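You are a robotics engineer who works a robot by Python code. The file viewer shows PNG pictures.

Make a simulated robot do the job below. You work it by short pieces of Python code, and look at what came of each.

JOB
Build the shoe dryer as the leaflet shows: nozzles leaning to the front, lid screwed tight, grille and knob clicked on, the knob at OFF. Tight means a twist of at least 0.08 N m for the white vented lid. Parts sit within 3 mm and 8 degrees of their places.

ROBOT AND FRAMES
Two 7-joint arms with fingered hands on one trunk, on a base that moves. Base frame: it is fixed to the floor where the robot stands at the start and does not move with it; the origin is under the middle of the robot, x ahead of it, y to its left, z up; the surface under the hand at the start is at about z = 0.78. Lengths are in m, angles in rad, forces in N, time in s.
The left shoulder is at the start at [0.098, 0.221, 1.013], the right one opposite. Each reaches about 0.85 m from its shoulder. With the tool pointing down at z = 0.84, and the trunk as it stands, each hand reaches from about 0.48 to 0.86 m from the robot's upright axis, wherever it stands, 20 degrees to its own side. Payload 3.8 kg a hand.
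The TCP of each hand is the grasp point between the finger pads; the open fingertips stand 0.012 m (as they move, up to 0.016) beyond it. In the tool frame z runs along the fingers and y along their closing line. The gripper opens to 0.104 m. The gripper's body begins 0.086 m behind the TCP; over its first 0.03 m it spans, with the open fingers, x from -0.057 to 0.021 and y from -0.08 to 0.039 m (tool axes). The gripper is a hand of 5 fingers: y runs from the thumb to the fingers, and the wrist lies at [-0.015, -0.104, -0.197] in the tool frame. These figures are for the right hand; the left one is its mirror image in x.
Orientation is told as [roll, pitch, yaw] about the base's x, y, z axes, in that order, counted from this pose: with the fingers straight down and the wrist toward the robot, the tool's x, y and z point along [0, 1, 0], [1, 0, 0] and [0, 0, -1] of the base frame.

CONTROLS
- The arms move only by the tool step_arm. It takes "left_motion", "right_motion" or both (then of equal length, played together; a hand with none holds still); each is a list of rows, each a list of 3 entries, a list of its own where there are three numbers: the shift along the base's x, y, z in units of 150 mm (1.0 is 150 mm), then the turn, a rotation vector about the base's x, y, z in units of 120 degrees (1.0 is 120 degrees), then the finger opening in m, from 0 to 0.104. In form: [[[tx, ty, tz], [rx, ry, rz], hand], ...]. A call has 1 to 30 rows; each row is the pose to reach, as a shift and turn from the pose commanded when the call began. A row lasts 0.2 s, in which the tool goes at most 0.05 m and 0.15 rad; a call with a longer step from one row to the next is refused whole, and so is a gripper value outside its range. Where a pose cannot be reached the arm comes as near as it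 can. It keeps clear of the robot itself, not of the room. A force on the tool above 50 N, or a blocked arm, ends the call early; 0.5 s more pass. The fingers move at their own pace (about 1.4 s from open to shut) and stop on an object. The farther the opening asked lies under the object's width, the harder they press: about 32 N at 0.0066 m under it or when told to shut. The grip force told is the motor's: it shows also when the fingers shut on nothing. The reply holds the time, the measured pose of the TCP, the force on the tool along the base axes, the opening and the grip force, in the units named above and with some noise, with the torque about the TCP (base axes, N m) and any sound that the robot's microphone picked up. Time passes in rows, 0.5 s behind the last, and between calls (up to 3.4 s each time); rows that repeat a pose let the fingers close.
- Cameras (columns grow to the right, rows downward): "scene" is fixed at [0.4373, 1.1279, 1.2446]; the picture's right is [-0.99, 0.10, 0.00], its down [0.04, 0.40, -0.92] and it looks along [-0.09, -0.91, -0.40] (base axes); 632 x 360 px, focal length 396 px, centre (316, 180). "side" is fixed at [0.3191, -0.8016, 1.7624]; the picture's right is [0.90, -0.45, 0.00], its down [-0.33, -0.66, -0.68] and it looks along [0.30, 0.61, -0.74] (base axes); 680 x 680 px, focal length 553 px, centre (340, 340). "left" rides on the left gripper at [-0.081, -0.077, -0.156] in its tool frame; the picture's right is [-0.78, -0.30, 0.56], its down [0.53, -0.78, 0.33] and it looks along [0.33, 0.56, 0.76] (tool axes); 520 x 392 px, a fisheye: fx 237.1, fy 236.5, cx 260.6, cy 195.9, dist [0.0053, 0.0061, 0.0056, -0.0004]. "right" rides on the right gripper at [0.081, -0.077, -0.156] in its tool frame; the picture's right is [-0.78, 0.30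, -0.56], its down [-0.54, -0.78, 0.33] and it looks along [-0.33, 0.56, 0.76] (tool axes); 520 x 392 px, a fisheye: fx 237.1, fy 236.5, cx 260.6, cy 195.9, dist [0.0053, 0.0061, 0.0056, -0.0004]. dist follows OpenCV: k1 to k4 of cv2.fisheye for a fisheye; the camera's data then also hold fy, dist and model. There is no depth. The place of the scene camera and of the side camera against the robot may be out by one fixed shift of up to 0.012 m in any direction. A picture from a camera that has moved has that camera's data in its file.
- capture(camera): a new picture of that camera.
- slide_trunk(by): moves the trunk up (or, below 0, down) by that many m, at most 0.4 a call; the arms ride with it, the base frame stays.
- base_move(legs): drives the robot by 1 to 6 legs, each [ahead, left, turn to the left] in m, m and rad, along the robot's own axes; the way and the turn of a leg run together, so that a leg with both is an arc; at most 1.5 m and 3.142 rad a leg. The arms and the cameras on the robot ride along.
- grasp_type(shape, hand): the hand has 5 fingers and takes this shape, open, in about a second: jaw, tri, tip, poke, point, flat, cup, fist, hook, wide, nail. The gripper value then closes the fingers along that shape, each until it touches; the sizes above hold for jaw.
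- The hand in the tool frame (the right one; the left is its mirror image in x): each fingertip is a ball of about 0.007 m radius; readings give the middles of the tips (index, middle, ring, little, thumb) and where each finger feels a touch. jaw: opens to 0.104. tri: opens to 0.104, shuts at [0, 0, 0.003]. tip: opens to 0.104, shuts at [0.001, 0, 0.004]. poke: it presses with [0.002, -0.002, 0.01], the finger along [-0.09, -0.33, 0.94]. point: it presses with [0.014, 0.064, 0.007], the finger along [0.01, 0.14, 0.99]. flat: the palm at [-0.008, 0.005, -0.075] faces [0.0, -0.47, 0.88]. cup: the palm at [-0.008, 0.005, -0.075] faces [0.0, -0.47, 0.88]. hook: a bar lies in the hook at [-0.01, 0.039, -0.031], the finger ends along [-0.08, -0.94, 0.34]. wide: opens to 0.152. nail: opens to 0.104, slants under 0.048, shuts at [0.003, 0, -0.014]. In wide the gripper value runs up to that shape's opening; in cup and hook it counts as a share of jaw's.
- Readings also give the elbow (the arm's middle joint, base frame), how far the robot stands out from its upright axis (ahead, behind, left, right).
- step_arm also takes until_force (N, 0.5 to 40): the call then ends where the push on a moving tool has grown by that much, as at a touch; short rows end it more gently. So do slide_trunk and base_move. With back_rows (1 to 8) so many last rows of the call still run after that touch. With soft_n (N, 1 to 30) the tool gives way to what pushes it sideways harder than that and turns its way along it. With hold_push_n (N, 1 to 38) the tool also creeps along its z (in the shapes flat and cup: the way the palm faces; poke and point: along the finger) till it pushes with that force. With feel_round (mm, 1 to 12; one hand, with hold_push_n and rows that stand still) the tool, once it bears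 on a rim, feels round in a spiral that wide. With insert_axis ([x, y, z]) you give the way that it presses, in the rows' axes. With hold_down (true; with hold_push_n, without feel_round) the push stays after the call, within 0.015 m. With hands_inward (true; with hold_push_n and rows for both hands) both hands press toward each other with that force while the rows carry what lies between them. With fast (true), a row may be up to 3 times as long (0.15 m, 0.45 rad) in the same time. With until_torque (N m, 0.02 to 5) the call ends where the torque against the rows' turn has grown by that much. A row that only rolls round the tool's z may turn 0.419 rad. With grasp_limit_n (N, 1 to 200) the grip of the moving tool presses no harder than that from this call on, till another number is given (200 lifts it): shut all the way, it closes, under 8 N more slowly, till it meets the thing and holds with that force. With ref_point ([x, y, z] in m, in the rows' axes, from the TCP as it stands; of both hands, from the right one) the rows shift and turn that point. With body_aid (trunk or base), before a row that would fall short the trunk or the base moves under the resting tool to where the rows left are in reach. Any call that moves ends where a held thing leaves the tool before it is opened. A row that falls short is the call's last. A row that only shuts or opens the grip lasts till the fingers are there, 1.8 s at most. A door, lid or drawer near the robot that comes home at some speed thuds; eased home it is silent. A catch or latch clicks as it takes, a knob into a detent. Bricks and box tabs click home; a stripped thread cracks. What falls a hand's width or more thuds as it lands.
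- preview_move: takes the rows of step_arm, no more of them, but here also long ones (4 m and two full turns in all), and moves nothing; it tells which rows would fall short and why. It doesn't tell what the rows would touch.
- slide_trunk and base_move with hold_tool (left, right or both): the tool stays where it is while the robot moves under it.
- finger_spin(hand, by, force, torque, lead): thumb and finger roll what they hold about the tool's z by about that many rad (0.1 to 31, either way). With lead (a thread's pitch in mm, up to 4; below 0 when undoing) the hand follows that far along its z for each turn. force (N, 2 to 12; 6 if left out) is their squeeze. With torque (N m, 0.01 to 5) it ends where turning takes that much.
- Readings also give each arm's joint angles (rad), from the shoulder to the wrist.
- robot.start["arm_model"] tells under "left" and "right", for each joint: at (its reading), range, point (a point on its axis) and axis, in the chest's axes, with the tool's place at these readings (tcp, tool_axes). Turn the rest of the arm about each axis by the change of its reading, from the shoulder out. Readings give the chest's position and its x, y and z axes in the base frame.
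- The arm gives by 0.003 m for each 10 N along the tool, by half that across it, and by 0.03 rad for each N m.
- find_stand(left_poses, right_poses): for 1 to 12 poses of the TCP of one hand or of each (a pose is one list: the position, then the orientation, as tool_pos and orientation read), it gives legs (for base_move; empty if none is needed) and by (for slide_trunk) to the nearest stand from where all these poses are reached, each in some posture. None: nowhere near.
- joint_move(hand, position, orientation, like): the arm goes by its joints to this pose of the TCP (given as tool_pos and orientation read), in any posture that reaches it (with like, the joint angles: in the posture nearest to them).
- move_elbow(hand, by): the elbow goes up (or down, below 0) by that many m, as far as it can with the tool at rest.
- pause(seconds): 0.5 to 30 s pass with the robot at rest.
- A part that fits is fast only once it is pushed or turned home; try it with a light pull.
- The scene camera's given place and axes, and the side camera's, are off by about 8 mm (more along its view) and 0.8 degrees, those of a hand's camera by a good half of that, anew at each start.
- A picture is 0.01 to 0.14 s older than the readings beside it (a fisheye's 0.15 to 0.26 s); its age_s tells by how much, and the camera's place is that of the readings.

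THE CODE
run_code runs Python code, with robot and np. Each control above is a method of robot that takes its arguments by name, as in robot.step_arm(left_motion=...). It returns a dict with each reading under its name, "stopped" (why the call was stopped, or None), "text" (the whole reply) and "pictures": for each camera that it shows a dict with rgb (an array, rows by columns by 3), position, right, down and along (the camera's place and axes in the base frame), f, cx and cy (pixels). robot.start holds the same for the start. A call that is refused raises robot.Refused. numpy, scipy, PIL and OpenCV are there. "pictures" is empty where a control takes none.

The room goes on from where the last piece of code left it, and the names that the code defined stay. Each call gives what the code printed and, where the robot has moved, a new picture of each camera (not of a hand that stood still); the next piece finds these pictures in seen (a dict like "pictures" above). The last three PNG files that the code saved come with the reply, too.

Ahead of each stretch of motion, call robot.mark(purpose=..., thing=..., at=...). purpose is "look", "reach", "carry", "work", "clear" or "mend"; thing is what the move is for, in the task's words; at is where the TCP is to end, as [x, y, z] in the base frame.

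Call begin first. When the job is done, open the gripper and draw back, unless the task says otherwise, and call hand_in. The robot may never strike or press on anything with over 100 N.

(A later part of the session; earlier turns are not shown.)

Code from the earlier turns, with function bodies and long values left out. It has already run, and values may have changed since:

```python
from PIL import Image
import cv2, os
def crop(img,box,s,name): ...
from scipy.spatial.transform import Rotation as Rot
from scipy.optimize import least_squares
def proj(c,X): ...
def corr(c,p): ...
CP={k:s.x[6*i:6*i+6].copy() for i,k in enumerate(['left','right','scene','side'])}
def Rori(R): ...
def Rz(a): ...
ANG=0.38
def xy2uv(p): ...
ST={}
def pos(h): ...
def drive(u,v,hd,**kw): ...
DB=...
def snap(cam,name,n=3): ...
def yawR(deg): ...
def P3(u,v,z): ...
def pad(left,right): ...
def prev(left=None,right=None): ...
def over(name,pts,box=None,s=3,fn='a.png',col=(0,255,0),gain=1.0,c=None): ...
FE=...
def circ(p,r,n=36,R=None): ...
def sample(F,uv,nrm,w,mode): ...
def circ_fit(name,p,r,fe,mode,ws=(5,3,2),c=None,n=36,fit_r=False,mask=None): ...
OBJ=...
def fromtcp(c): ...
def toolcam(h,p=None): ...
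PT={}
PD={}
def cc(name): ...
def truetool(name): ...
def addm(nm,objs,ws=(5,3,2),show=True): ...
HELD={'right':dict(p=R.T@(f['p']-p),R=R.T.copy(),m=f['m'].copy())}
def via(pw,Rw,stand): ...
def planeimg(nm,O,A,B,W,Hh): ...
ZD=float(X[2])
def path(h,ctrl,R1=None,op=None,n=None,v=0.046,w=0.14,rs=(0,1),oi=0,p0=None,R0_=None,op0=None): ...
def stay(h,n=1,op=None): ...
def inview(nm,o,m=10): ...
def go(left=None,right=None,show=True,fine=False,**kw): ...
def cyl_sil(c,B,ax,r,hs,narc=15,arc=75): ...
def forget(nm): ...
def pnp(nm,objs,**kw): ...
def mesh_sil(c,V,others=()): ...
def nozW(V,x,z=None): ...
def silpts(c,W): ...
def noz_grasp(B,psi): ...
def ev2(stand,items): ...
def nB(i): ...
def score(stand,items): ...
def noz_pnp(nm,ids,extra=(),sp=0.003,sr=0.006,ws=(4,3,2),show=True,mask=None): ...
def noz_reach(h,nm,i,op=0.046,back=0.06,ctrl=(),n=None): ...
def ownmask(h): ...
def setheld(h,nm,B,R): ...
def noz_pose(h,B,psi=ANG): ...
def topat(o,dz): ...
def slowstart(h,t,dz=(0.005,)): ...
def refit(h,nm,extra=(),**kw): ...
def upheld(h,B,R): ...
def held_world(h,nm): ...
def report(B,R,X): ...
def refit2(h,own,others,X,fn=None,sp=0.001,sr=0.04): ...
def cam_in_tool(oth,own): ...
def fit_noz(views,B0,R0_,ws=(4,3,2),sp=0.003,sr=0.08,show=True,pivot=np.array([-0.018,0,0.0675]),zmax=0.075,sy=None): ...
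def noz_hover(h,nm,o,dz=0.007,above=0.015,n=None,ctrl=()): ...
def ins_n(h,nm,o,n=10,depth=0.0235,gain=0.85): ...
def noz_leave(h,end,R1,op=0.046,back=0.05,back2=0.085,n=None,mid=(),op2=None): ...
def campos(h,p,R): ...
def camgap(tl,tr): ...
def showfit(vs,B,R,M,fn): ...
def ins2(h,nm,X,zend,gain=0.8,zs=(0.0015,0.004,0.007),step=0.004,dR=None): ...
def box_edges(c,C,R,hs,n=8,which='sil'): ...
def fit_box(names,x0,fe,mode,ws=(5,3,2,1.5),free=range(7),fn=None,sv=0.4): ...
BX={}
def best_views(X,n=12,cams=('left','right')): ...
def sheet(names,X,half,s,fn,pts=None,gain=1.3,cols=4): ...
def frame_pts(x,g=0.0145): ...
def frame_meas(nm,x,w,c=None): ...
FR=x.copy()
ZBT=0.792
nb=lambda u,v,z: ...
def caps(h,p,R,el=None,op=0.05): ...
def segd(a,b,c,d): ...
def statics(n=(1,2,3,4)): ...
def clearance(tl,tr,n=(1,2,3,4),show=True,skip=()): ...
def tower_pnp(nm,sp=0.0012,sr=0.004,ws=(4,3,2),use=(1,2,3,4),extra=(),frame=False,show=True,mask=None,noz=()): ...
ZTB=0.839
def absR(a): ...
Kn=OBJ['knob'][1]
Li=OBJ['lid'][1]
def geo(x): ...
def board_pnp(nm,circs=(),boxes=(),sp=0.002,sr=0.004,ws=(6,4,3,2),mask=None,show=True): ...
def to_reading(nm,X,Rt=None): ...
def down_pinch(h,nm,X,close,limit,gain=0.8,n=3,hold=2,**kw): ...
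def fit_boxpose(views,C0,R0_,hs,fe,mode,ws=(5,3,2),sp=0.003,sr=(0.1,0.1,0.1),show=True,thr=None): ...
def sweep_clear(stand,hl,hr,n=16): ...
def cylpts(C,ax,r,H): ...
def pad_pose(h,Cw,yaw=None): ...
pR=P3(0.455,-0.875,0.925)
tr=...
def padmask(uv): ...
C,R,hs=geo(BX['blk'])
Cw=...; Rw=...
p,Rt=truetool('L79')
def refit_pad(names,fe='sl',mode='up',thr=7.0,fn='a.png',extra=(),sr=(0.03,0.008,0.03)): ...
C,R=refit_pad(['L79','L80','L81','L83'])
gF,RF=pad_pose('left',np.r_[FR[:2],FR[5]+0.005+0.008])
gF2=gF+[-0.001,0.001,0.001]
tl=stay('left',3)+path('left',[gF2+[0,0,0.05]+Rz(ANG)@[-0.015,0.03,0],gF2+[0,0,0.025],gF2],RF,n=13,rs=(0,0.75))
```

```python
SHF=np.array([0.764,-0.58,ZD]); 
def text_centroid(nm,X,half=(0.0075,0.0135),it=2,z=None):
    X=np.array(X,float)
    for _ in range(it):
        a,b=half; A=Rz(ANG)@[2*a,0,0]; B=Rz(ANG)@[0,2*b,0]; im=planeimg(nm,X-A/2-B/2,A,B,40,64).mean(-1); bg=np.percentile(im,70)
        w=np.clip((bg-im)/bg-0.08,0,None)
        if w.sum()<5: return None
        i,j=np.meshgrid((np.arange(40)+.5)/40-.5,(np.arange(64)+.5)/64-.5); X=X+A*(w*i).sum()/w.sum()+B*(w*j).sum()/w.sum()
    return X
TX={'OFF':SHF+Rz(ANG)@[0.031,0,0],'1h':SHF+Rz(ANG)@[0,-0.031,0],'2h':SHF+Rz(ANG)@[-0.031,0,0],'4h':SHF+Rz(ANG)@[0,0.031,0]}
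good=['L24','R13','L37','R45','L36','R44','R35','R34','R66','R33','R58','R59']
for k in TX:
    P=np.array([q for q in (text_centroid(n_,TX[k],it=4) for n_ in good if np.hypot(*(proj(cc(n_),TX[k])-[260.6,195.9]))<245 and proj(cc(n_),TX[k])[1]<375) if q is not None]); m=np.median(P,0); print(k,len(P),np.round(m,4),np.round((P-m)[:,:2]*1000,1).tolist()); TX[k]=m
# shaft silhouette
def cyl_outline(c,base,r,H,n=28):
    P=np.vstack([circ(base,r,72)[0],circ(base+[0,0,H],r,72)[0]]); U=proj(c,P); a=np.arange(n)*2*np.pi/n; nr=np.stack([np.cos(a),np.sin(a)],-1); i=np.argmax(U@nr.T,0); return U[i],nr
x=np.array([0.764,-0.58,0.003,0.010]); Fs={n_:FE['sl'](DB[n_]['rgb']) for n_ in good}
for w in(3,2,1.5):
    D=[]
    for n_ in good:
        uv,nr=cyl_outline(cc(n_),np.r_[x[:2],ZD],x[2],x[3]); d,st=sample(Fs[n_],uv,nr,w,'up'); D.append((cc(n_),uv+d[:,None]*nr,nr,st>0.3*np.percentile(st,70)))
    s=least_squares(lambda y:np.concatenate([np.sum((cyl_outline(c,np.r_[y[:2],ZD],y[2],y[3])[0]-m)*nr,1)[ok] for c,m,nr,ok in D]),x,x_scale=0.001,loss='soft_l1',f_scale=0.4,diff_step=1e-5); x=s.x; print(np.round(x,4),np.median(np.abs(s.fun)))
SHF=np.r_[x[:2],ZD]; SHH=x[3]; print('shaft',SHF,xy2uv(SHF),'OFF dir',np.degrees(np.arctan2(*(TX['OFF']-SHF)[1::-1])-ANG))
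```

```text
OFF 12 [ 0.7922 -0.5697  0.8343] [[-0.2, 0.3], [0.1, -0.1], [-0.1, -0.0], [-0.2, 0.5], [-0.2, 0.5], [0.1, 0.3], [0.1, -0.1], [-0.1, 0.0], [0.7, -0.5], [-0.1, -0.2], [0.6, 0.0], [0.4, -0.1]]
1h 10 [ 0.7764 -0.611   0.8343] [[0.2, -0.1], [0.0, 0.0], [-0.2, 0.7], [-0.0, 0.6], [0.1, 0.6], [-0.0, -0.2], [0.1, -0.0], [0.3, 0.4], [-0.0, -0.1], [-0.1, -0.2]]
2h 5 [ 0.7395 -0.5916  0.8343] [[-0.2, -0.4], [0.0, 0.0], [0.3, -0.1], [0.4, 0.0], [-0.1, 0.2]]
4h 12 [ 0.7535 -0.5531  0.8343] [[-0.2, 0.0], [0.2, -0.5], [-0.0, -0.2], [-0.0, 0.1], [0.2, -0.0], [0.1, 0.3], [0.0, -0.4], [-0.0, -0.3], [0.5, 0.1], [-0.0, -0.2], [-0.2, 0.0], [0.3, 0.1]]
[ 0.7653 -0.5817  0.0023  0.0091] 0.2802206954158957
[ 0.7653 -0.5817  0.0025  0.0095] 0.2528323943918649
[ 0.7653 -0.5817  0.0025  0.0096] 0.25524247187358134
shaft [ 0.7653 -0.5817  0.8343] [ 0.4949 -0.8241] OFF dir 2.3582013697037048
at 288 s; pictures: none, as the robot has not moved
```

```python
def dryer_pnp(nm,sp=0.0012,sr=0.004,ws=(4,3,2),use=(1,2,3,4),extra=(),frame=False,text=('OFF','1h','2h','4h'),show=True,mask=None):
    forget(nm); b=fromtcp(DB[nm]); cp=CP[DB[nm]['cam']]; F=FE['tealb'](DB[nm]['rgb']); x=np.zeros(6); hs=np.linspace(0.014,0.08,8); h=DB[nm]['cam']; up=np.array([0,0,1.])
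    def free(uv,m=6):
        xx=uv[:,0] if h=='left' else 521.2-uv[:,0]
        ok=(uv[:,0]>m)&(uv[:,0]<520-m)&(uv[:,1]>m)&(uv[:,1]<392-m)&(np.hypot(uv[:,0]-260.6,uv[:,1]-195.9)<268-m)&~((xx<279+m)&(uv[:,1]>146-m))
        return ok if mask is None else ok&mask(uv)
    for w in ws:
        PD[nm]=x; c=corr(b,cp+x); D=[]; Pt=[]; Ln=[]
        for i in use:
            base=np.r_[OBJ['T%d'%i][1][:2],ZTB]; uv,nr=cyl_sil(c,base,up,0.0174,hs); d,st=sample(F,uv,nr,w,'down'); ok=(st>0.3*np.percentile(st,70))&free(uv); D.append((base,ok,uv+d[:,None]*nr,nr))
        for o in extra:
            if inview(nm,o):
                addm(nm,[o],(w,2),show=False)
                if (nm,o) in PT: Pt.append((OBJ[o][1],PT[nm,o][0],0.2))
        for k in text:
            if free(proj(c,TX[k])[None],16)[0]:
                q=text_centroid(nm,TX[k],it=3)
                if q is not None: Pt.append((TX[k],proj(c,q),0.25))
        if frame:
            ok,m,nr=frame_meas(nm,FR,w); ok&=free(m)
            if frame is not True: ok&=frame(frame_pts(FR)[0])
            Ln.append((frame_pts(FR)[0][ok],m[ok],nr[ok]))
        def f(y):
            c=corr(b,cp+y[:6]); r=[(np.sum((cyl_sil(c,B,up,0.0174,hs)[0]-m)*nr,1)[ok]+y[6]*1000)/1.0 for B,ok,m,nr in D]
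            r+=[(proj(c,X)-u)/s_ for X,u,s_ in Pt]+[np.sum((proj(c,X)-m)*nr,1)/0.7 for X,m,nr in Ln]
            return np.concatenate(r+[y[:6]/np.array([sp]*3+[sr]*3),[y[6]*1000/0.3]])
        s=least_squares(f,np.r_[x,0],x_scale=0.001,loss='soft_l1',f_scale=0.8); x=s.x[:6]
    PD[nm]=x; p,R=truetool(nm)
    if show: print(nm,'pd',np.round(x*1000,1),'n',[int(d[1].sum()) for d in D],[round(float(np.linalg.norm(proj(cc(nm),X)-u)),2) for X,u,_ in Pt],[len(l[0]) for l in Ln],'off',np.round((p-DB[nm]['tcp'])*1000,1),'rot',np.round(np.degrees(Rot.from_matrix(R@DB[nm]['R'].T).as_rotvec()),2))
    return [d[2][d[1]] for d in D]+[l[1] for l in Ln]+[np.array([u for _,u,_ in Pt]).reshape(-1,2)]
dryer_pnp('L84',use=(2,3,4)); dryer_pnp('R84',use=(2,3,4))
def pad_report(C,R): print('   pad-frame (u,v,z)',np.round(Rz(ANG).T@(C-np.r_[FR[:2],FR[5]])*1000,1),'rot',np.round(np.degrees(Rot.from_matrix(Rz(FR[2]).T@R).as_rotvec()),1))
Cw,Rw=held_world('left','L84'); pad_report(Cw,Rw)
C2,R2,M=fit_boxpose([('L84',cc('L84'),padmask,True),('R84',cc('R84'),lambda uv:uv[:,0]>30,False)],Cw,Rw,HELD['left']['hs'],'sl','up',thr=8,sp=0.0007,sr=(0.02,0.008,0.03),ws=(3,2,1.5)); pad_report(C2,R2)
fo=np.array([[a*0.024,b*0.029,0] for a in(-1,1) for b in np.linspace(-1,1,15)]+[[a*0.024,b*0.029,0] for b in(-1,1) for a in np.linspace(-1,1,13)])@Rz(FR[2]).T+np.r_[FR[:2],FR[5]]
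over('L84',[box_edges(cc('L84'),Cw,Rw,HELD['left']['hs'])[1],fo],(220,190,340,290),8,'a.png',gain=1.7)
over('R84',[box_edges(cc('R84'),Cw,Rw,HELD['left']['hs'])[1],fo],(0,75,95,170),9,'b.png',gain=1.7)
```

```text
L84 pd [ 0.9  0.4  0.4 -0.1  1.3  2.1] n [24, 22, 27] [0.08, 0.16, 0.21, 0.29] [] off [-0.2 -0.6 -1.1] rot [-0.02  0.08 -0.11]
R84 pd [ 0.4  0.  -0.5 -1.2 -0.2  1.3] n [29, 30, 31] [0.27, 0.48, 0.18, 0.28] [] off [-0.4 -0.3  0.5] rot [ 0.02  0.04 -0.09]
   pad-frame (u,v,z) [-0.3 -0.7 13.4] rot [ 0.2  0.1 -0.2]
n [16, 21] med 0.19 dC [ 0.8  0.6 -1.9] drot [-1.3  0.1  0.5] sd [0.7 1.  1.5 1.3 0.6 0.8]
   pad-frame (u,v,z) [ 0.7 -0.4 11.5] rot [-1.2  0.3  0.2]
at 288 s; pictures: a.png, b.png
```

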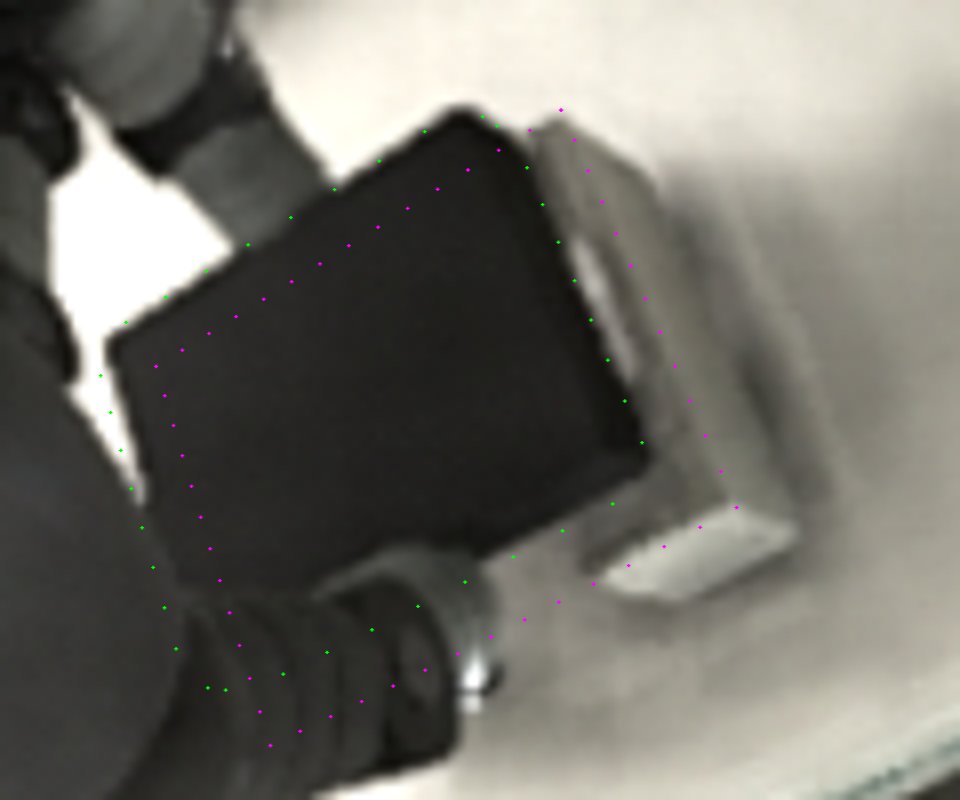

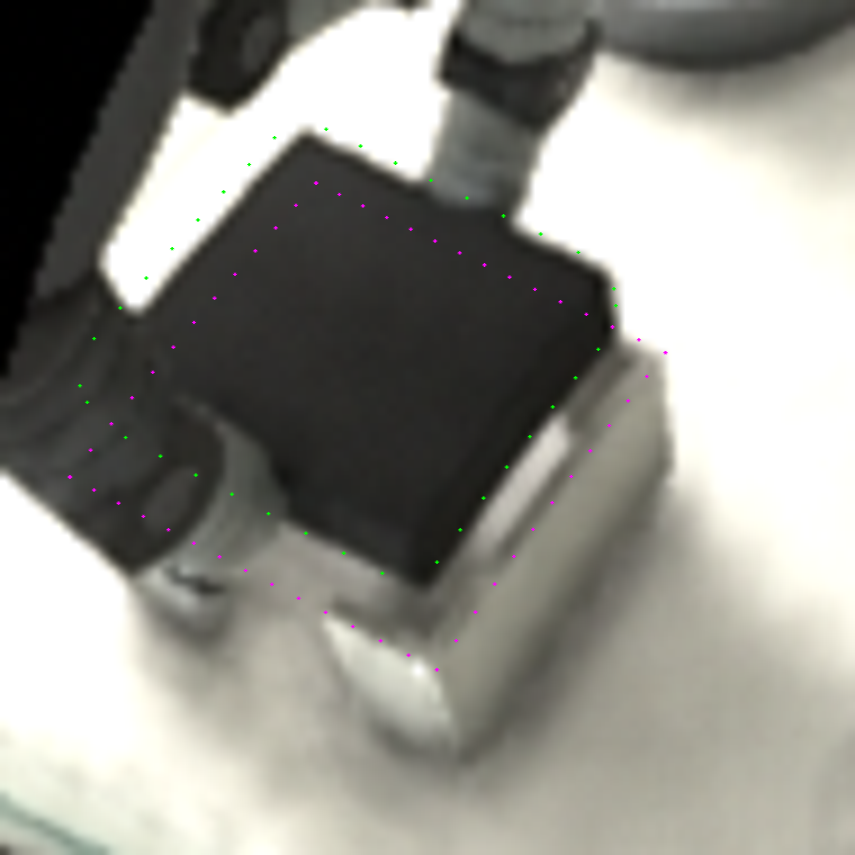

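```python
p,R=truetool('L84'); cur=p+R@HELD['left']['p']; X=cur+Rz(ANG)@[0.0,0.0007,0]
tl=ins2('left','L84',X,ZD+0.005-0.003,gain=1.0,zs=(0.003,0.006,0.009),step=0.0045)
robot.mark(purpose='carry',thing='black pad',at=list(map(float,tl[-1][0])))
z0=pos('left')[2]; go(tl,None,fine=True,until_force=3); print('down',z0-pos('left')[2])
snap('left','L85');snap('right','R85'); dryer_pnp('L85',use=(2,3,4)); Cw,Rw=held_world('left','L85'); pad_report(Cw,Rw)
over('L85',[box_edges(cc('L85'),Cw,Rw,HELD['left']['hs'])[1],fo],(210,170,330,290),7,'a.png',gain=1.7); over('R85',[],(0,75,105,180),8,'b.png',gain=1.5)
```

```text
offset [-0.3  0.7  0. ] drop 0.0357
t 290.5 stopped: stopped in row 9 (left hand): the force on the tool changed by as much as was asked; the commanded pose now li | base [0.0964, -0.404, 0.127]
   left [0.7025, -0.4018, 0.8463] [0.001, -0.008, 0.381] F [0.1, 0.2, 1.2] T [0.0, -0.03, -0.02] op 0.0348 g 12.0 elb [ 0.38 -0.29] 1.03
   right [0.7453, -0.6441, 0.9257] [-0.004, 0.002, 0.206] F [0.1, 0.2, -0.7] T [0.0, 0.01, 0.0] op 0.0445 g 0.0 elb [ 0.04 -0.94] 1.02
   >> ['left_touch: [[0.0003, 0.0189, 0.0038], -, -, -, [0.0003, -0.0206, 0.0027]]']
   err left [ 0.7 -0.1  4.2] [-0.02  0.05  0.  ]
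down 0.03149999999999997
L85 pd [ 0.4  0.2 -0.3 -2.   4.1  2.3] n [28, 23, 22] [0.09, 0.23, 0.05, 0.13] [] off [-0.7 -1.  -0.5] rot [-0.16  0.21 -0.11]
   pad-frame (u,v,z) [ -0.3  -0.4 -17.5] rot [ 0.1  0.4 -0.2]
at 291 s; pictures: scene, left, side, a.png, b.png
```

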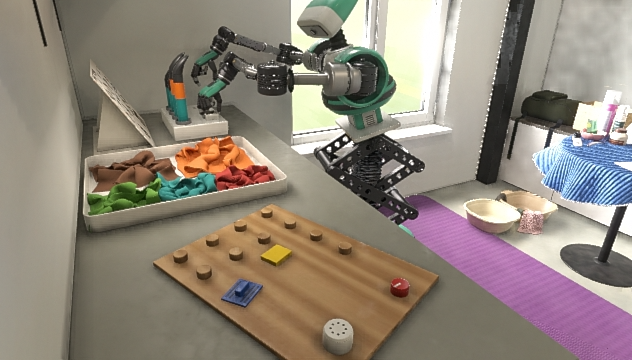

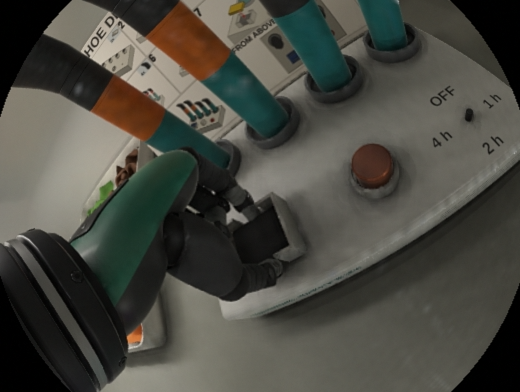

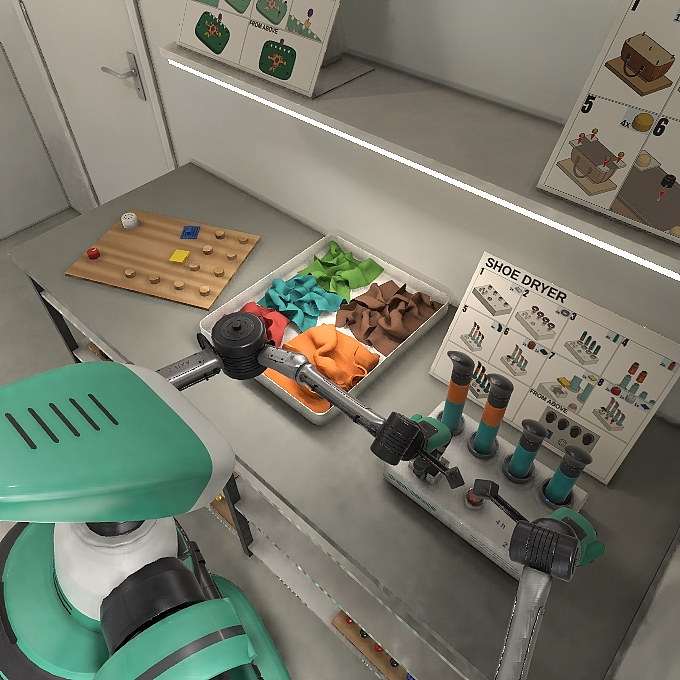

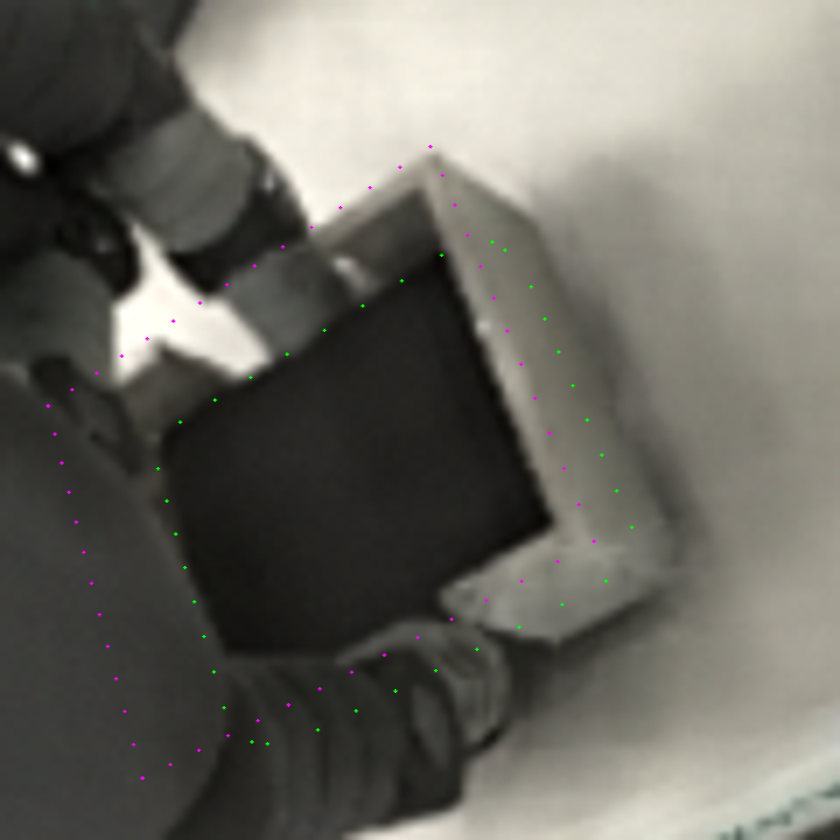

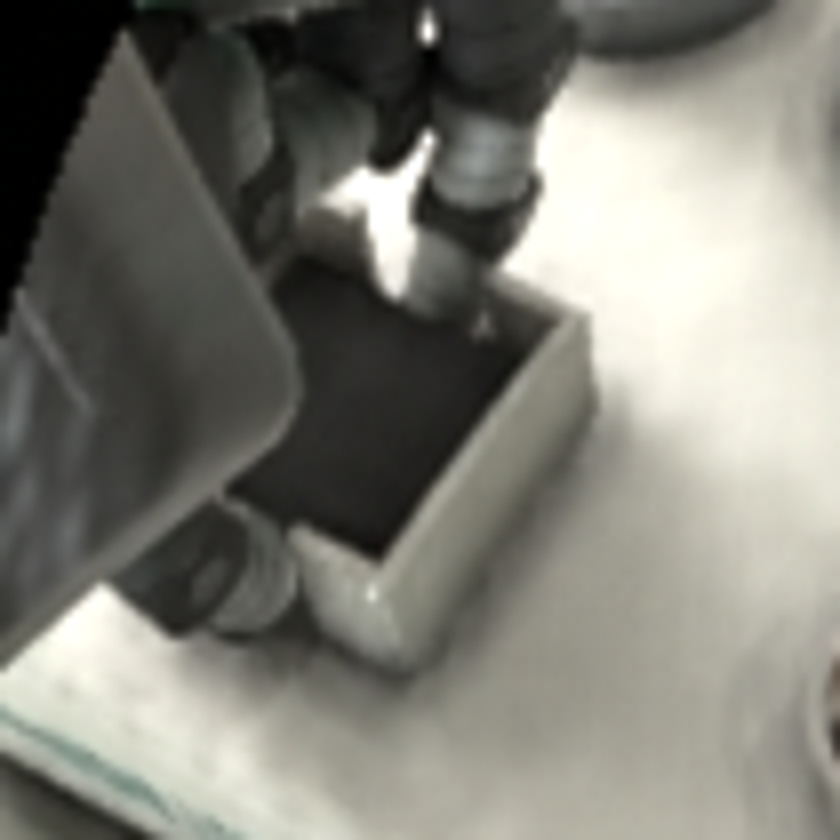

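```python
def pointer(nm,top,c=None,R=None,show=False):
    """direction of the white bar on the knob's top; top plane axes R"""
    c=cc(nm) if c is None else c; R=np.eye(3) if R is None else R; g=np.linspace(-0.016,0.016,129); a,b=np.meshgrid(g,g,indexing='ij'); X=top+a[...,None]*R[:,0]+b[...,None]*R[:,1]; uv=proj(c,X).astype(np.float32)
    im=cv2.remap(DB[nm]['rgb'].astype(np.float32),uv[...,0]-.5,uv[...,1]-.5,cv2.INTER_CUBIC); G_=im[...,1]; m=np.hypot(a,b)<0.0138; lo=np.median(G_[m]); hi=np.percentile(G_[m],99)
    w=np.clip(G_-lo-0.25*(hi-lo),0,None)*m; cx,cy=(w*a).sum()/w.sum(),(w*b).sum()/w.sum(); Cv=np.cov(np.stack([a.ravel(),b.ravel()]),aweights=w.ravel()); ev,V=np.linalg.eigh(Cv); d=V[:,1]*np.sign(V[:,1]@[cx,cy])
    return np.degrees(np.arctan2(d[1],d[0])),np.degrees(np.arctan2(cy,cx)),np.hypot(cx,cy),im
ims=[]
for nm in('L7','L77','L78','L79','L80','L6'):
    if nm=='L80': board_pnp('L80',('knob','lid'),('gr',))
    f=circ_fit(nm,Kn,0.015,'Rr','down',ws=(3,2),fit_r=True); a=pointer(nm,Kn); print(nm,np.round(f['p'],4),round(f['r'],4),'pointer',np.round(a[:3],4)); ims.append(cv2.resize(np.clip(a[3][::-1,::-1]*1.3,0,255).astype(np.uint8),(260,260)))
Image.fromarray(np.hstack(ims)).save('a.png')
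sheet(['C77','L77','L79','L80','R69','L68'],Kn-[0,0,0.007],32,6,'b.png',pts=[np.vstack([circ(Kn,0.015)[0],circ(np.r_[Kn[:2],ZBT],0.015)[0]])],cols=3)
sheet(['C77','L77','L79','L80','R80','R19'],Li-[0,0,0.012],40,5,'c.png',pts=[np.vstack([circ(Li,0.0215)[0],circ(np.r_[Li[:2],ZBT],0.0215)[0]])],cols=3)
```

```text
L7 [0.2428 0.5989 0.8067] 0.0147 pointer [30.8479 34.303   0.0072]
L77 [0.243  0.5989 0.8067] 0.0147 pointer [31.1743 33.3198  0.0071]
L78 [0.2428 0.5988 0.8067] 0.0147 pointer [31.1948 33.2789  0.0069]
L79 [0.2429 0.5989 0.8067] 0.0147 pointer [31.0675 33.3347  0.0069]
L80 pd [-0.2  1.   0.2  1.9  1.  -1.8] pts [0.19, 0.54] n [36] off [-0.4  0.4 -0.4] rot [-0.12 -0.11  0.  ]
L80 [0.2428 0.5987 0.8067] 0.0147 pointer [30.291 30.889  0.007]
L6 [0.2429 0.5988 0.8067] 0.0146 pointer [31.1444 33.6677  0.0071]
at 291 s; pictures: a.png, b.png, c.png
```

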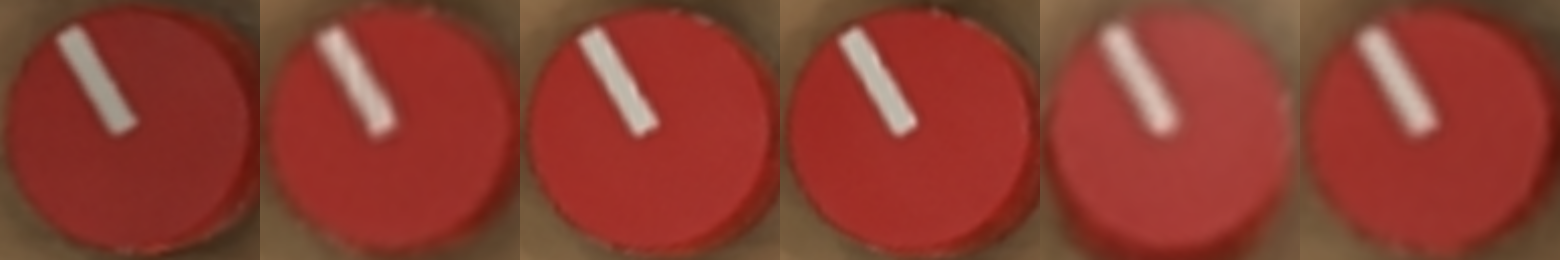

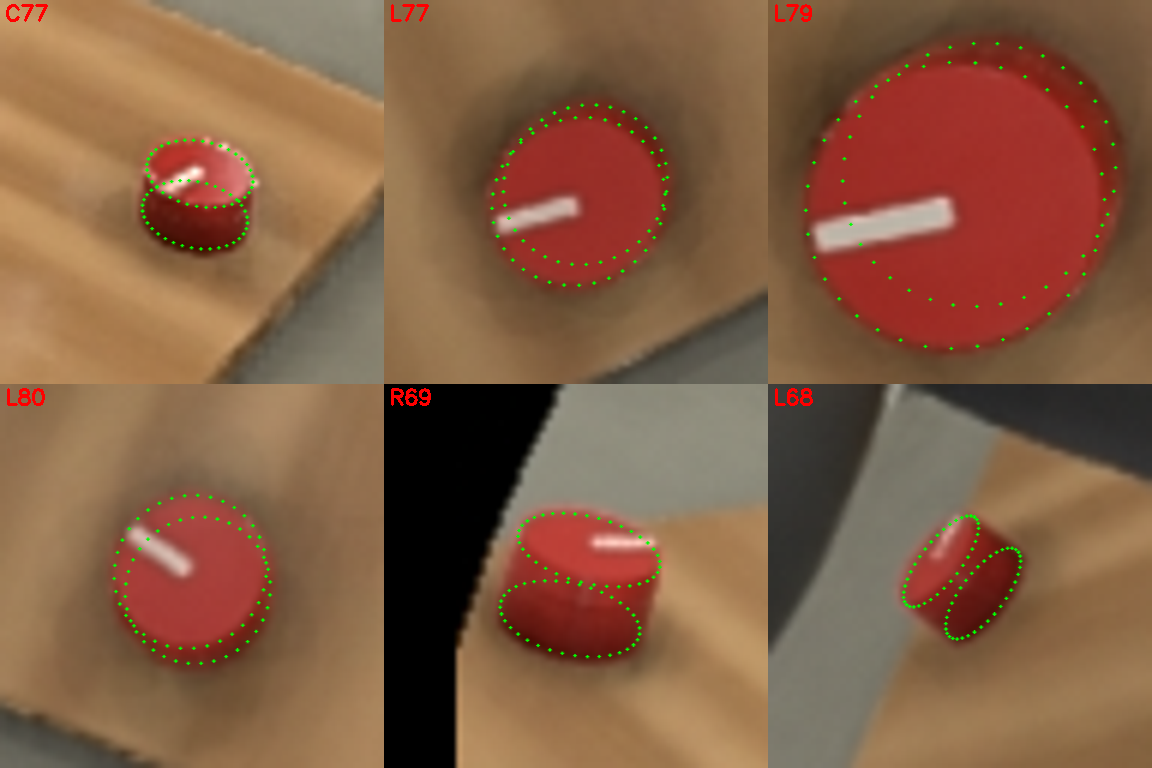

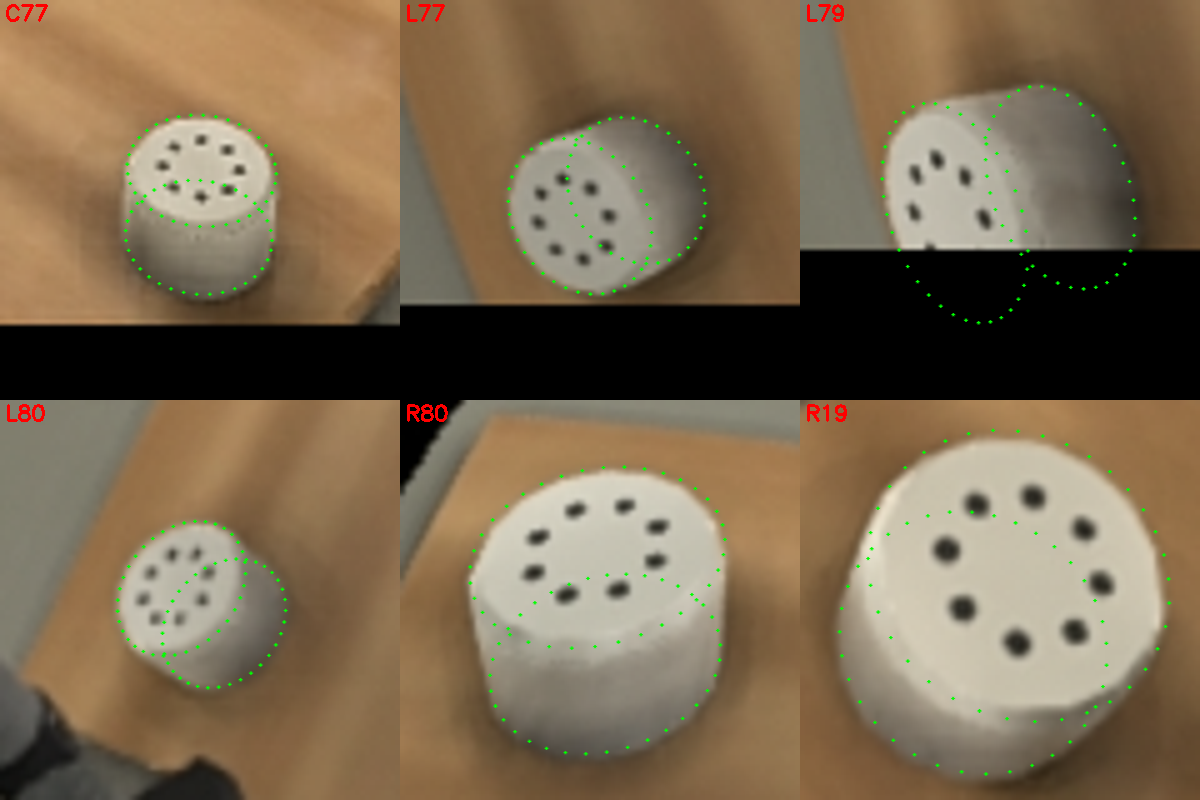

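```python
PTR=np.radians(31.1); SB2=(-0.05,0.49,-15)
RKp=absR(PTR-np.radians(10)); preK=(np.r_[Kn[:2],0.915],RKp); waitY=(P3(0.49,0.655,0.925),absR(BX['yel'][2]))
ev2(SB2,[('preK','right',*preK),('K','right',Kn,RKp),('wY','left',*waitY),('Y','left',np.r_[BX['yel'][:2],0.802],waitY[1])])
pR,RR=via(*preK,SB2); pL,RL=via(*waitY,SB2); print(xy2uv(pL),xy2uv(pR))
p0=pos('left')
tl=stay('left',1,0.056)+path('left',[p0+[0,0,0.03],p0+[0,0,0.075],p0+[0,0,0.08]+Rz(ANG)@[-0.02,0.08,0],pL],RL,0.056,op0=0.056,rs=(0.2,1))
tr=stay('right',len(tl)-14)+path('right',[(pos('right')+pR)/2+Rz(ANG)@[-0.005,0,0],pR],RR,0.052,n=16)
print(len(tl),len(tr)); clearance(tl,tr); prev(tl,tr)
for a,b in zip(*pad(tl,tr)): print(np.round(xy2uv(a[0]),3),round(a[0][2],3),round(Rori(a[1])[2],2),'|',np.round(xy2uv(b[0]),3),round(b[0][2],3))
```

```text
stand (-0.05, 0.49, -15)
 preK   right err 0.000 margin 0.62 elbow uv [0.24 0.14] z 1.12 q [ 2.27  0.24 -1.62  1.86 -1.83  1.39 -1.72]
 K      right err 0.000 margin 0.60 elbow uv [0.26 0.14] z 1.07 q [ 2.11  0.22 -1.78  1.91 -2.08  1.29 -1.57]
 wY     left  err 0.000 margin 0.47 elbow uv [0.21 0.95] z 1.02 q [ 1.19  1.55 -0.54  2.05  1.91 -1.26 -0.31]
 Y      left  err 0.000 margin 0.68 elbow uv [0.39 0.65] z 0.96 q [ 1.67  0.27 -1.25  1.17  1.26 -1.07  0.02]
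[ 0.4782 -0.2412] [ 0.4375 -0.4305]
17 19
clear arms 0.017 (18, 'fore', 'cam') [52, 47, 35, 20, 35, 57, 73, 91, 110, 127, 137, 124, 90, 63, 43, 29, 21, 17, 16]
clear left 0.026 (3, 'fing2', 'tower1') [26, 26, 26, 26, 34, 55, 85, 119, 156, 194, 228, 256, 277, 292, 302, 306, 307, 307, 307]
clear right 0.063 (4, 'fing2', 'noz4-1') [69, 69, 69, 65, 62, 64, 66, 71, 82, 89, 86, 98, 118, 130, 141, 151, 157, 160, 161]
preview 19 every row is in reach
left fingertips at the last pose, as now bent (base frame): [[0.55, -0.061, 0.921], [0.536, -0.038, 0.984], [0.545, -0.024, 0.991], [0.552, -0.014, 0.996], [0.512, -0.03, 0.922]]
right fingertips at the last pose, as now bent (base frame): [[0.59, -0.22, 0.911], [0.597, -0.235, 0.911], [0.569, -0.264, 0.97], [0.572, -0.275, 0.977], [0.538, -0.249, 0.912]]
[ 0.503 -0.634] 0.846 0.38 | [ 0.453 -0.875] 0.926
[ 0.503 -0.634] 0.853 0.38 | [ 0.453 -0.875] 0.926
[ 0.503 -0.634] 0.874 0.38 | [ 0.453 -0.875] 0.926
[ 0.503 -0.631] 0.909 0.38 | [ 0.453 -0.868] 0.926
[ 0.493 -0.591] 0.924 0.33 | [ 0.452 -0.847] 0.925
[ 0.488 -0.547] 0.925 0.2 | [ 0.45  -0.813] 0.924
[ 0.485 -0.502] 0.925 0.07 | [ 0.448 -0.77 ] 0.923
[ 0.483 -0.457] 0.925 -0.06 | [ 0.446 -0.726] 0.922
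[ 0.482 -0.412] 0.925 -0.19 | [ 0.444 -0.683] 0.921
[ 0.481 -0.367] 0.925 -0.33 | [ 0.442 -0.639] 0.92
[ 0.48  -0.328] 0.925 -0.44 | [ 0.441 -0.596] 0.919
[ 0.479 -0.297] 0.925 -0.53 | [ 0.44  -0.552] 0.918
[ 0.479 -0.274] 0.925 -0.6 | [ 0.439 -0.515] 0.917
[ 0.478 -0.258] 0.925 -0.65 | [ 0.438 -0.485] 0.916
[ 0.478 -0.247] 0.925 -0.68 | [ 0.438 -0.462] 0.916
[ 0.478 -0.242] 0.925 -0.69 | [ 0.438 -0.446] 0.915
[ 0.478 -0.241] 0.925 -0.69 | [ 0.438 -0.436] 0.915
[ 0.478 -0.241] 0.925 -0.69 | [ 0.438 -0.432] 0.915
[ 0.478 -0.241] 0.925 -0.69 | [ 0.438 -0.43 ] 0.915
at 291 s; pictures: scene, side
```

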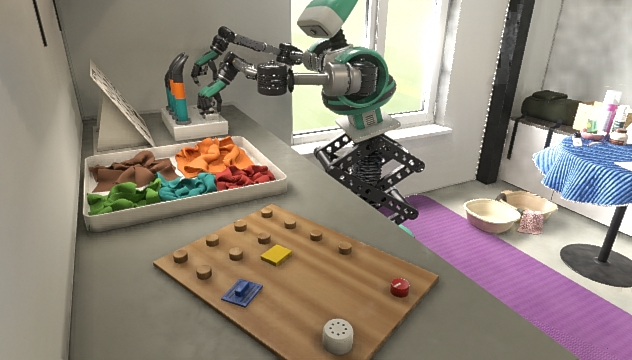

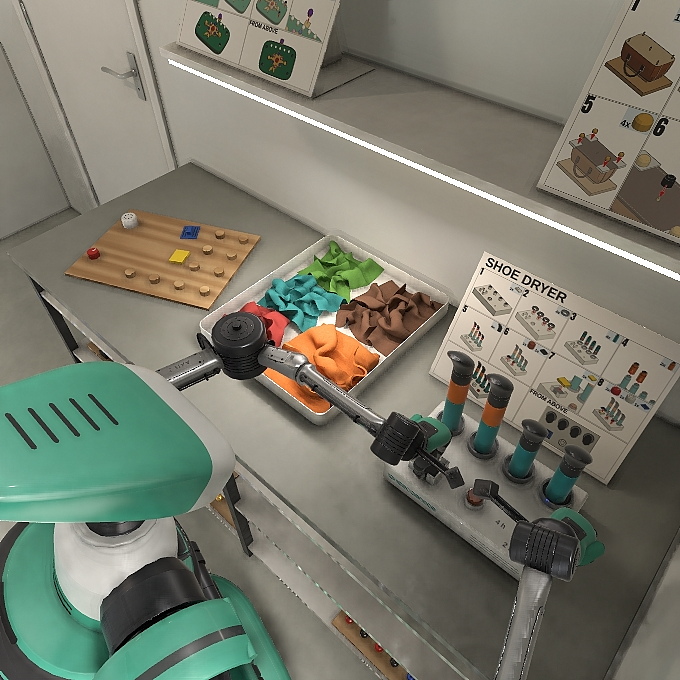

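```python
for SB2,w_,yw in(((-0.05,0.53,-15),(0.52,0.66),-45),((-0.04,0.55,-15),(0.52,0.66),-55),((-0.05,0.50,-8),(0.52,0.66),-50)):
    waitY=(P3(*w_,0.925),yawR(yw))
    ev2(SB2,[('preK','right',*preK),('K','right',Kn,RKp),('wY','left',*waitY),('Y','left',np.r_[BX['yel'][:2],0.802],absR(BX['yel'][2])),('Yu','left',np.r_[BX['yel'][:2],0.90],absR(BX['yel'][2]))])
```

```text
stand (-0.05, 0.53, -15)
 preK   right err 0.000 margin 0.58 elbow uv [0.22 0.15] z 1.11 q [ 2.25  0.38 -1.61  1.94 -1.85  1.38 -1.77]
 K      right err 0.000 margin 0.52 elbow uv [0.24 0.15] z 1.06 q [ 2.09  0.36 -1.77  1.99 -2.11  1.28 -1.63]
 wY     left  err 0.000 margin 0.45 elbow uv [0.25 0.97] z 1.01 q [ 1.63  1.41 -0.97  2.06  1.62 -1.26  0.14]
 Y      left  err 0.000 margin 0.53 elbow uv [0.39 0.65] z 0.97 q [ 1.71  0.13 -1.29  1.    1.28 -1.04  0.01]
 Yu     left  err 0.000 margin 0.51 elbow uv [0.39 0.64] z 1.02 q [ 1.89  0.11 -1.28  0.95  1.4  -1.17  0.  ]
stand (-0.04, 0.55, -15)
 preK   right err 0.000 margin 0.51 elbow uv [0.22 0.15] z 1.11 q [ 2.25  0.45 -1.6   2.01 -1.85  1.39 -1.78]
 K      right err 0.000 margin 0.45 elbow uv [0.24 0.15] z 1.06 q [ 2.08  0.44 -1.77  2.06 -2.12  1.29 -1.64]
 wY     left  err 0.000 margin 0.47 elbow uv [0.27 0.99] z 1.01 q [ 1.65  1.37 -0.98  2.05  1.7  -1.27 -0.01]
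 Y      left  err 0.000 margin 0.48 elbow uv [0.39 0.66] z 0.97 q [ 1.72  0.08 -1.31  0.96  1.27 -1.03  0.03]
 Yu     left  err 0.000 margin 0.46 elbow uv [0.39 0.65] z 1.03 q [ 1.91  0.05 -1.3   0.91  1.4  -1.15  0.02]
stand (-0.05, 0.5, -8)
 preK   right err 0.000 margin 0.52 elbow uv [0.26 0.13] z 1.12 q [ 2.28  0.44 -1.63  2.   -1.85  1.44 -1.67]
 K      right err 0.000 margin 0.46 elbow uv [0.28 0.14] z 1.07 q [ 2.11  0.42 -1.79  2.05 -2.11  1.34 -1.53]
 wY     left  err 0.000 margin 0.58 elbow uv [0.23 0.95] z 1.01 q [ 1.72  1.25 -1.06  1.93  1.68 -1.28 -0.05]
 Y      left  err 0.000 margin 0.40 elbow uv [0.36 0.64] z 0.98 q [ 1.74  0.   -1.32  0.89  1.36 -1.02 -0.1 ]
 Yu     left  err 0.000 margin 0.37 elbow uv [0.36 0.63] z 1.03 q [ 1.92 -0.03 -1.3   0.83  1.48 -1.15 -0.1 ]
at 291 s; pictures: none, as the robot has not moved
```

```python
SB2=(-0.05,0.53,-12); waitY=(P3(0.53,0.65,0.925),yawR(-50))
pR,RR=via(*preK,SB2); pL,RL=via(*waitY,SB2); print(xy2uv(pL),xy2uv(pR))
p0=pos('left')
tl=stay('left',1,0.056)+path('left',[p0+[0,0,0.025],p0+[0,0,0.065],p0+[0,0,0.08]+Rz(ANG)@[-0.02,0.08,0],pL],RL,0.056,op0=0.056,rs=(0.2,1))
tr=stay('right',4)+path('right',[(pos('right')+pR)/2+Rz(ANG)@[-0.005,0,0],pR],RR,0.052,n=15)
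print(len(tl),len(tr)); ST['left_elbow']=list(P3(0.3,-0.1,1.02)); o=clearance(tl,tr); r=prev(tl,tr)
if 'every row' in r['text'] and min(o['arms'])[0]>0.015:
    robot.mark(purpose='clear',thing='black pad',at=list(map(float,pL)))
    go(tl,tr); print(ST['left_joint angles'],ST['right_joint angles'])
    snap('side','S86');snap('left','L86'); crop(DB['S86']['rgb'],(380,400,560,560),5,'a.png'); crop(DB['L86']['rgb'],(200,0,460,200),4,'b.png')
```

```text
[ 0.5243 -0.3163] [ 0.4341 -0.4965]
14 19
clear arms 0.032 (2, 'cam', 'cam') [52, 46, 31, 39, 85, 125, 154, 177, 196, 201, 193, 175, 149, 124, 104, 90, 82, 78, 77]
clear left 0.027 (0, 'fing2', 'tower1') [26, 26, 26, 27, 42, 64, 94, 128, 161, 187, 206, 218, 224, 225, 225, 225, 225, 225, 225]
clear right 0.063 (5, 'fing2', 'noz4-1') [69, 69, 69, 69, 66, 63, 65, 68, 71, 86, 89, 89, 92, 103, 114, 123, 127, 129, 130]
preview 19 every row is in reach
left fingertips at the last pose, as now bent (base frame): [[0.623, -0.11, 0.921], [0.606, -0.09, 0.984], [0.612, -0.075, 0.991], [0.617, -0.064, 0.996], [0.581, -0.086, 0.922]]
right fingertips at the last pose, as now bent (base frame): [[0.613, -0.284, 0.911], [0.618, -0.3, 0.911], [0.589, -0.326, 0.97], [0.592, -0.338, 0.977], [0.559, -0.31, 0.912]]
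t 295.7 stopped:  | base [0.0964, -0.404, 0.127]
   left [0.6026, -0.1006, 0.9255] [-0.003, -0.002, -0.529] F [-0.2, -0.1, 0.0] T [-0.01, 0.0, -0.04] op 0.0549 g 0.1 elb [0.27 0.01] 1.03
   right [0.5869, -0.301, 0.9158] [0.0, 0.0, 0.323] F [0.6, -0.5, 0.0] T [-0.03, 0.05, 0.02] op 0.0505 g 0.0 elb [ 0.23 -0.81] 1.03
   err left [-1.7 -1.3  0.5] [-0.21 -0.01  0.41]
   err right [-0.4 -0.9  0.8] [-0.  -0.  -0.1]
[1.782, 1.278, -1.182, 1.97, 1.641, -1.215, 0.047] [1.868, 0.415, -1.306, 1.99, -2.098, 1.658, -1.859]
at 296 s; pictures: scene, right, left, side, a.png, b.png
```

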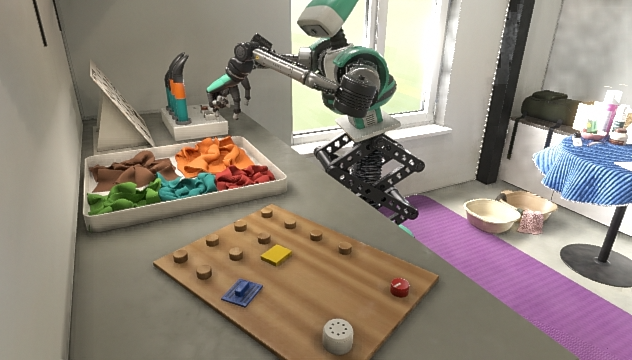

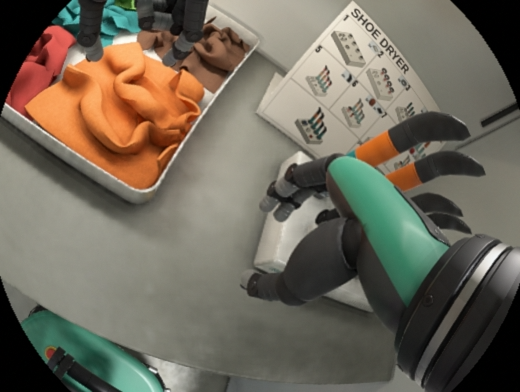

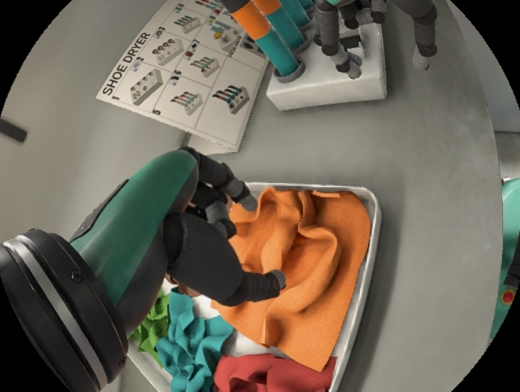

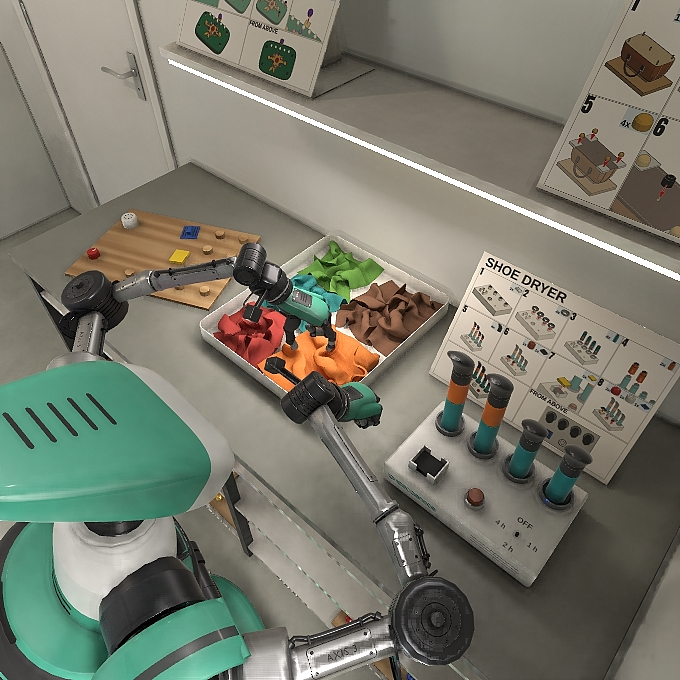

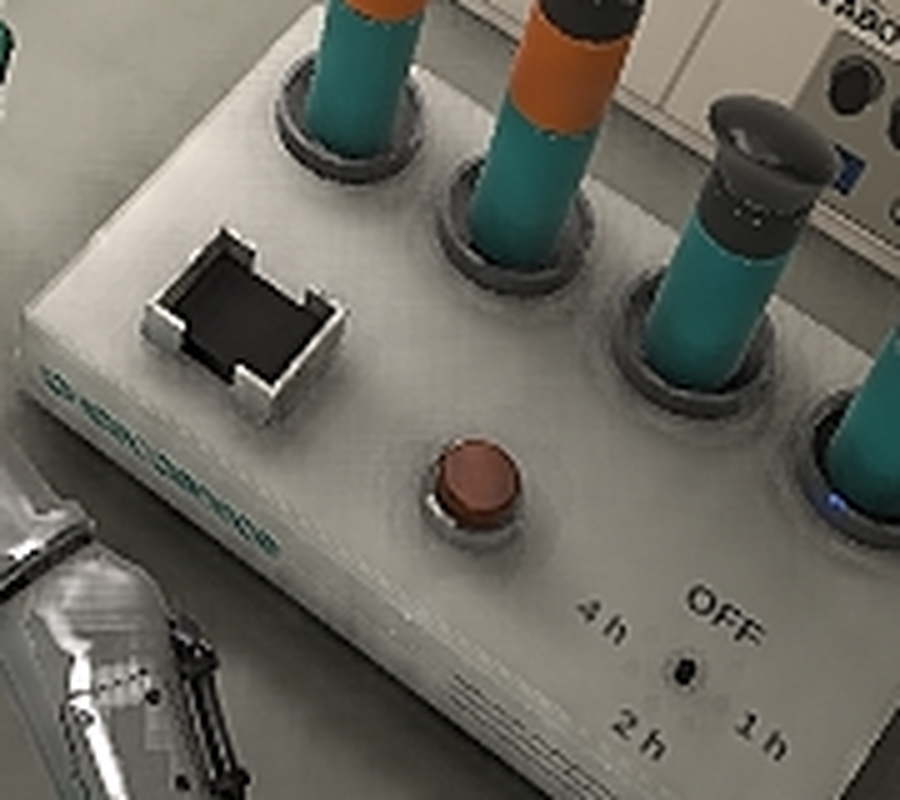

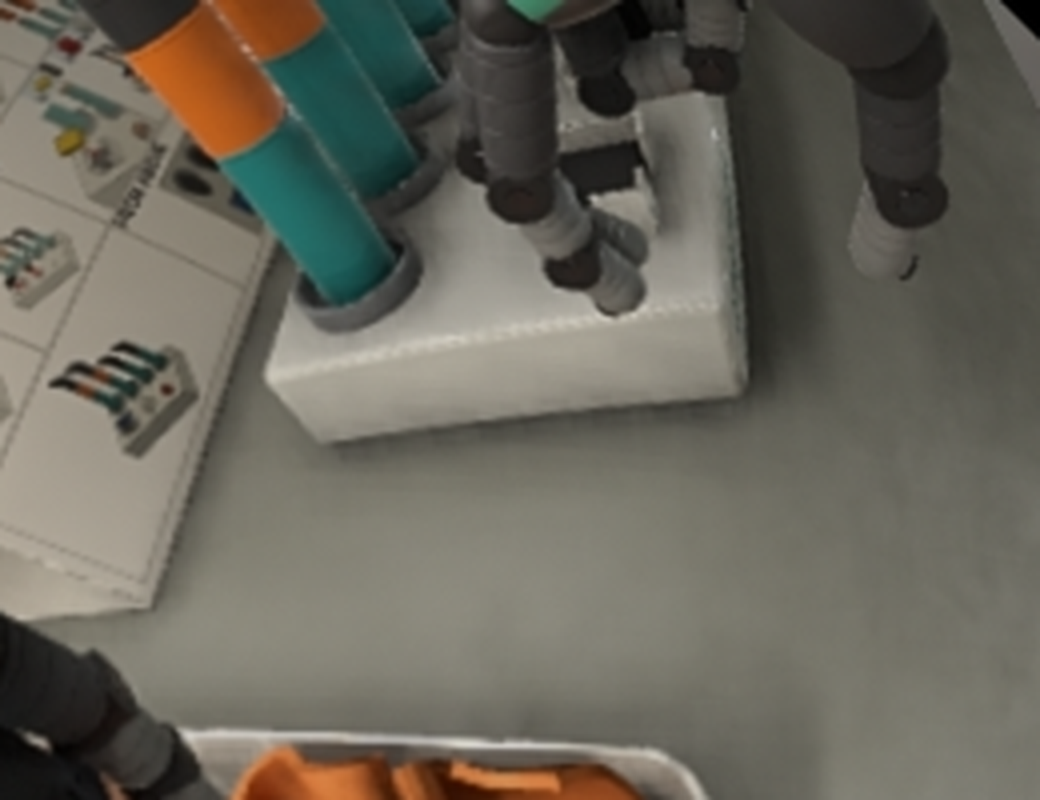

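```python
robot.mark(purpose='reach',thing='red knob',at=list(map(float,preK[0])))
drive(*SB2)
snap('left','L87');snap('right','R87');snap('scene','C87')
board_pnp('R87',('lid',),()); print(proj(cc('R87'),Kn),proj(cc('R87'),np.r_[BX['gr'][:2],0.794]))
over('R87',[circ(Kn,0.015)[0],circ(Li,0.0205)[0]],None,2,'a.png'); over('L87',[circ(Kn,0.015)[0],circ(Li,0.0205)[0]],None,2,'b.png')
```

```text
leg [-0.2056  0.9183] 0.04356048976068044 goal [-0.243   0.4736] 0.17056048976068044
t 301.6 stopped:  | base [-0.2491, 0.4572, 0.183]
   left [0.2371, 0.7909, 0.9251] [-0.001, -0.002, -0.47] F [-0.1, 0.0, -0.7] T [-0.01, -0.03, 0.03] op 0.0549 g 0.2 elb [0.24 0.96] 1.03
   right [0.2335, 0.5906, 0.9154] [0.0, 0.0, 0.383] F [-0.2, -0.3, 0.0] T [0.02, 0.03, -0.01] op 0.0505 g 0.0 elb [0.25 0.14] 1.03
R87 pd [ 0.3  0.1  0.1 -0.2  0.4  0.1] pts [0.01] n [] off [ 0.2 -0.4  0.1] rot [-0.02 -0.01 -0.02]
[213.9097 247.3484] [311.611  166.0378]
at 302 s; pictures: scene, right, left, side, a.png, b.png
```

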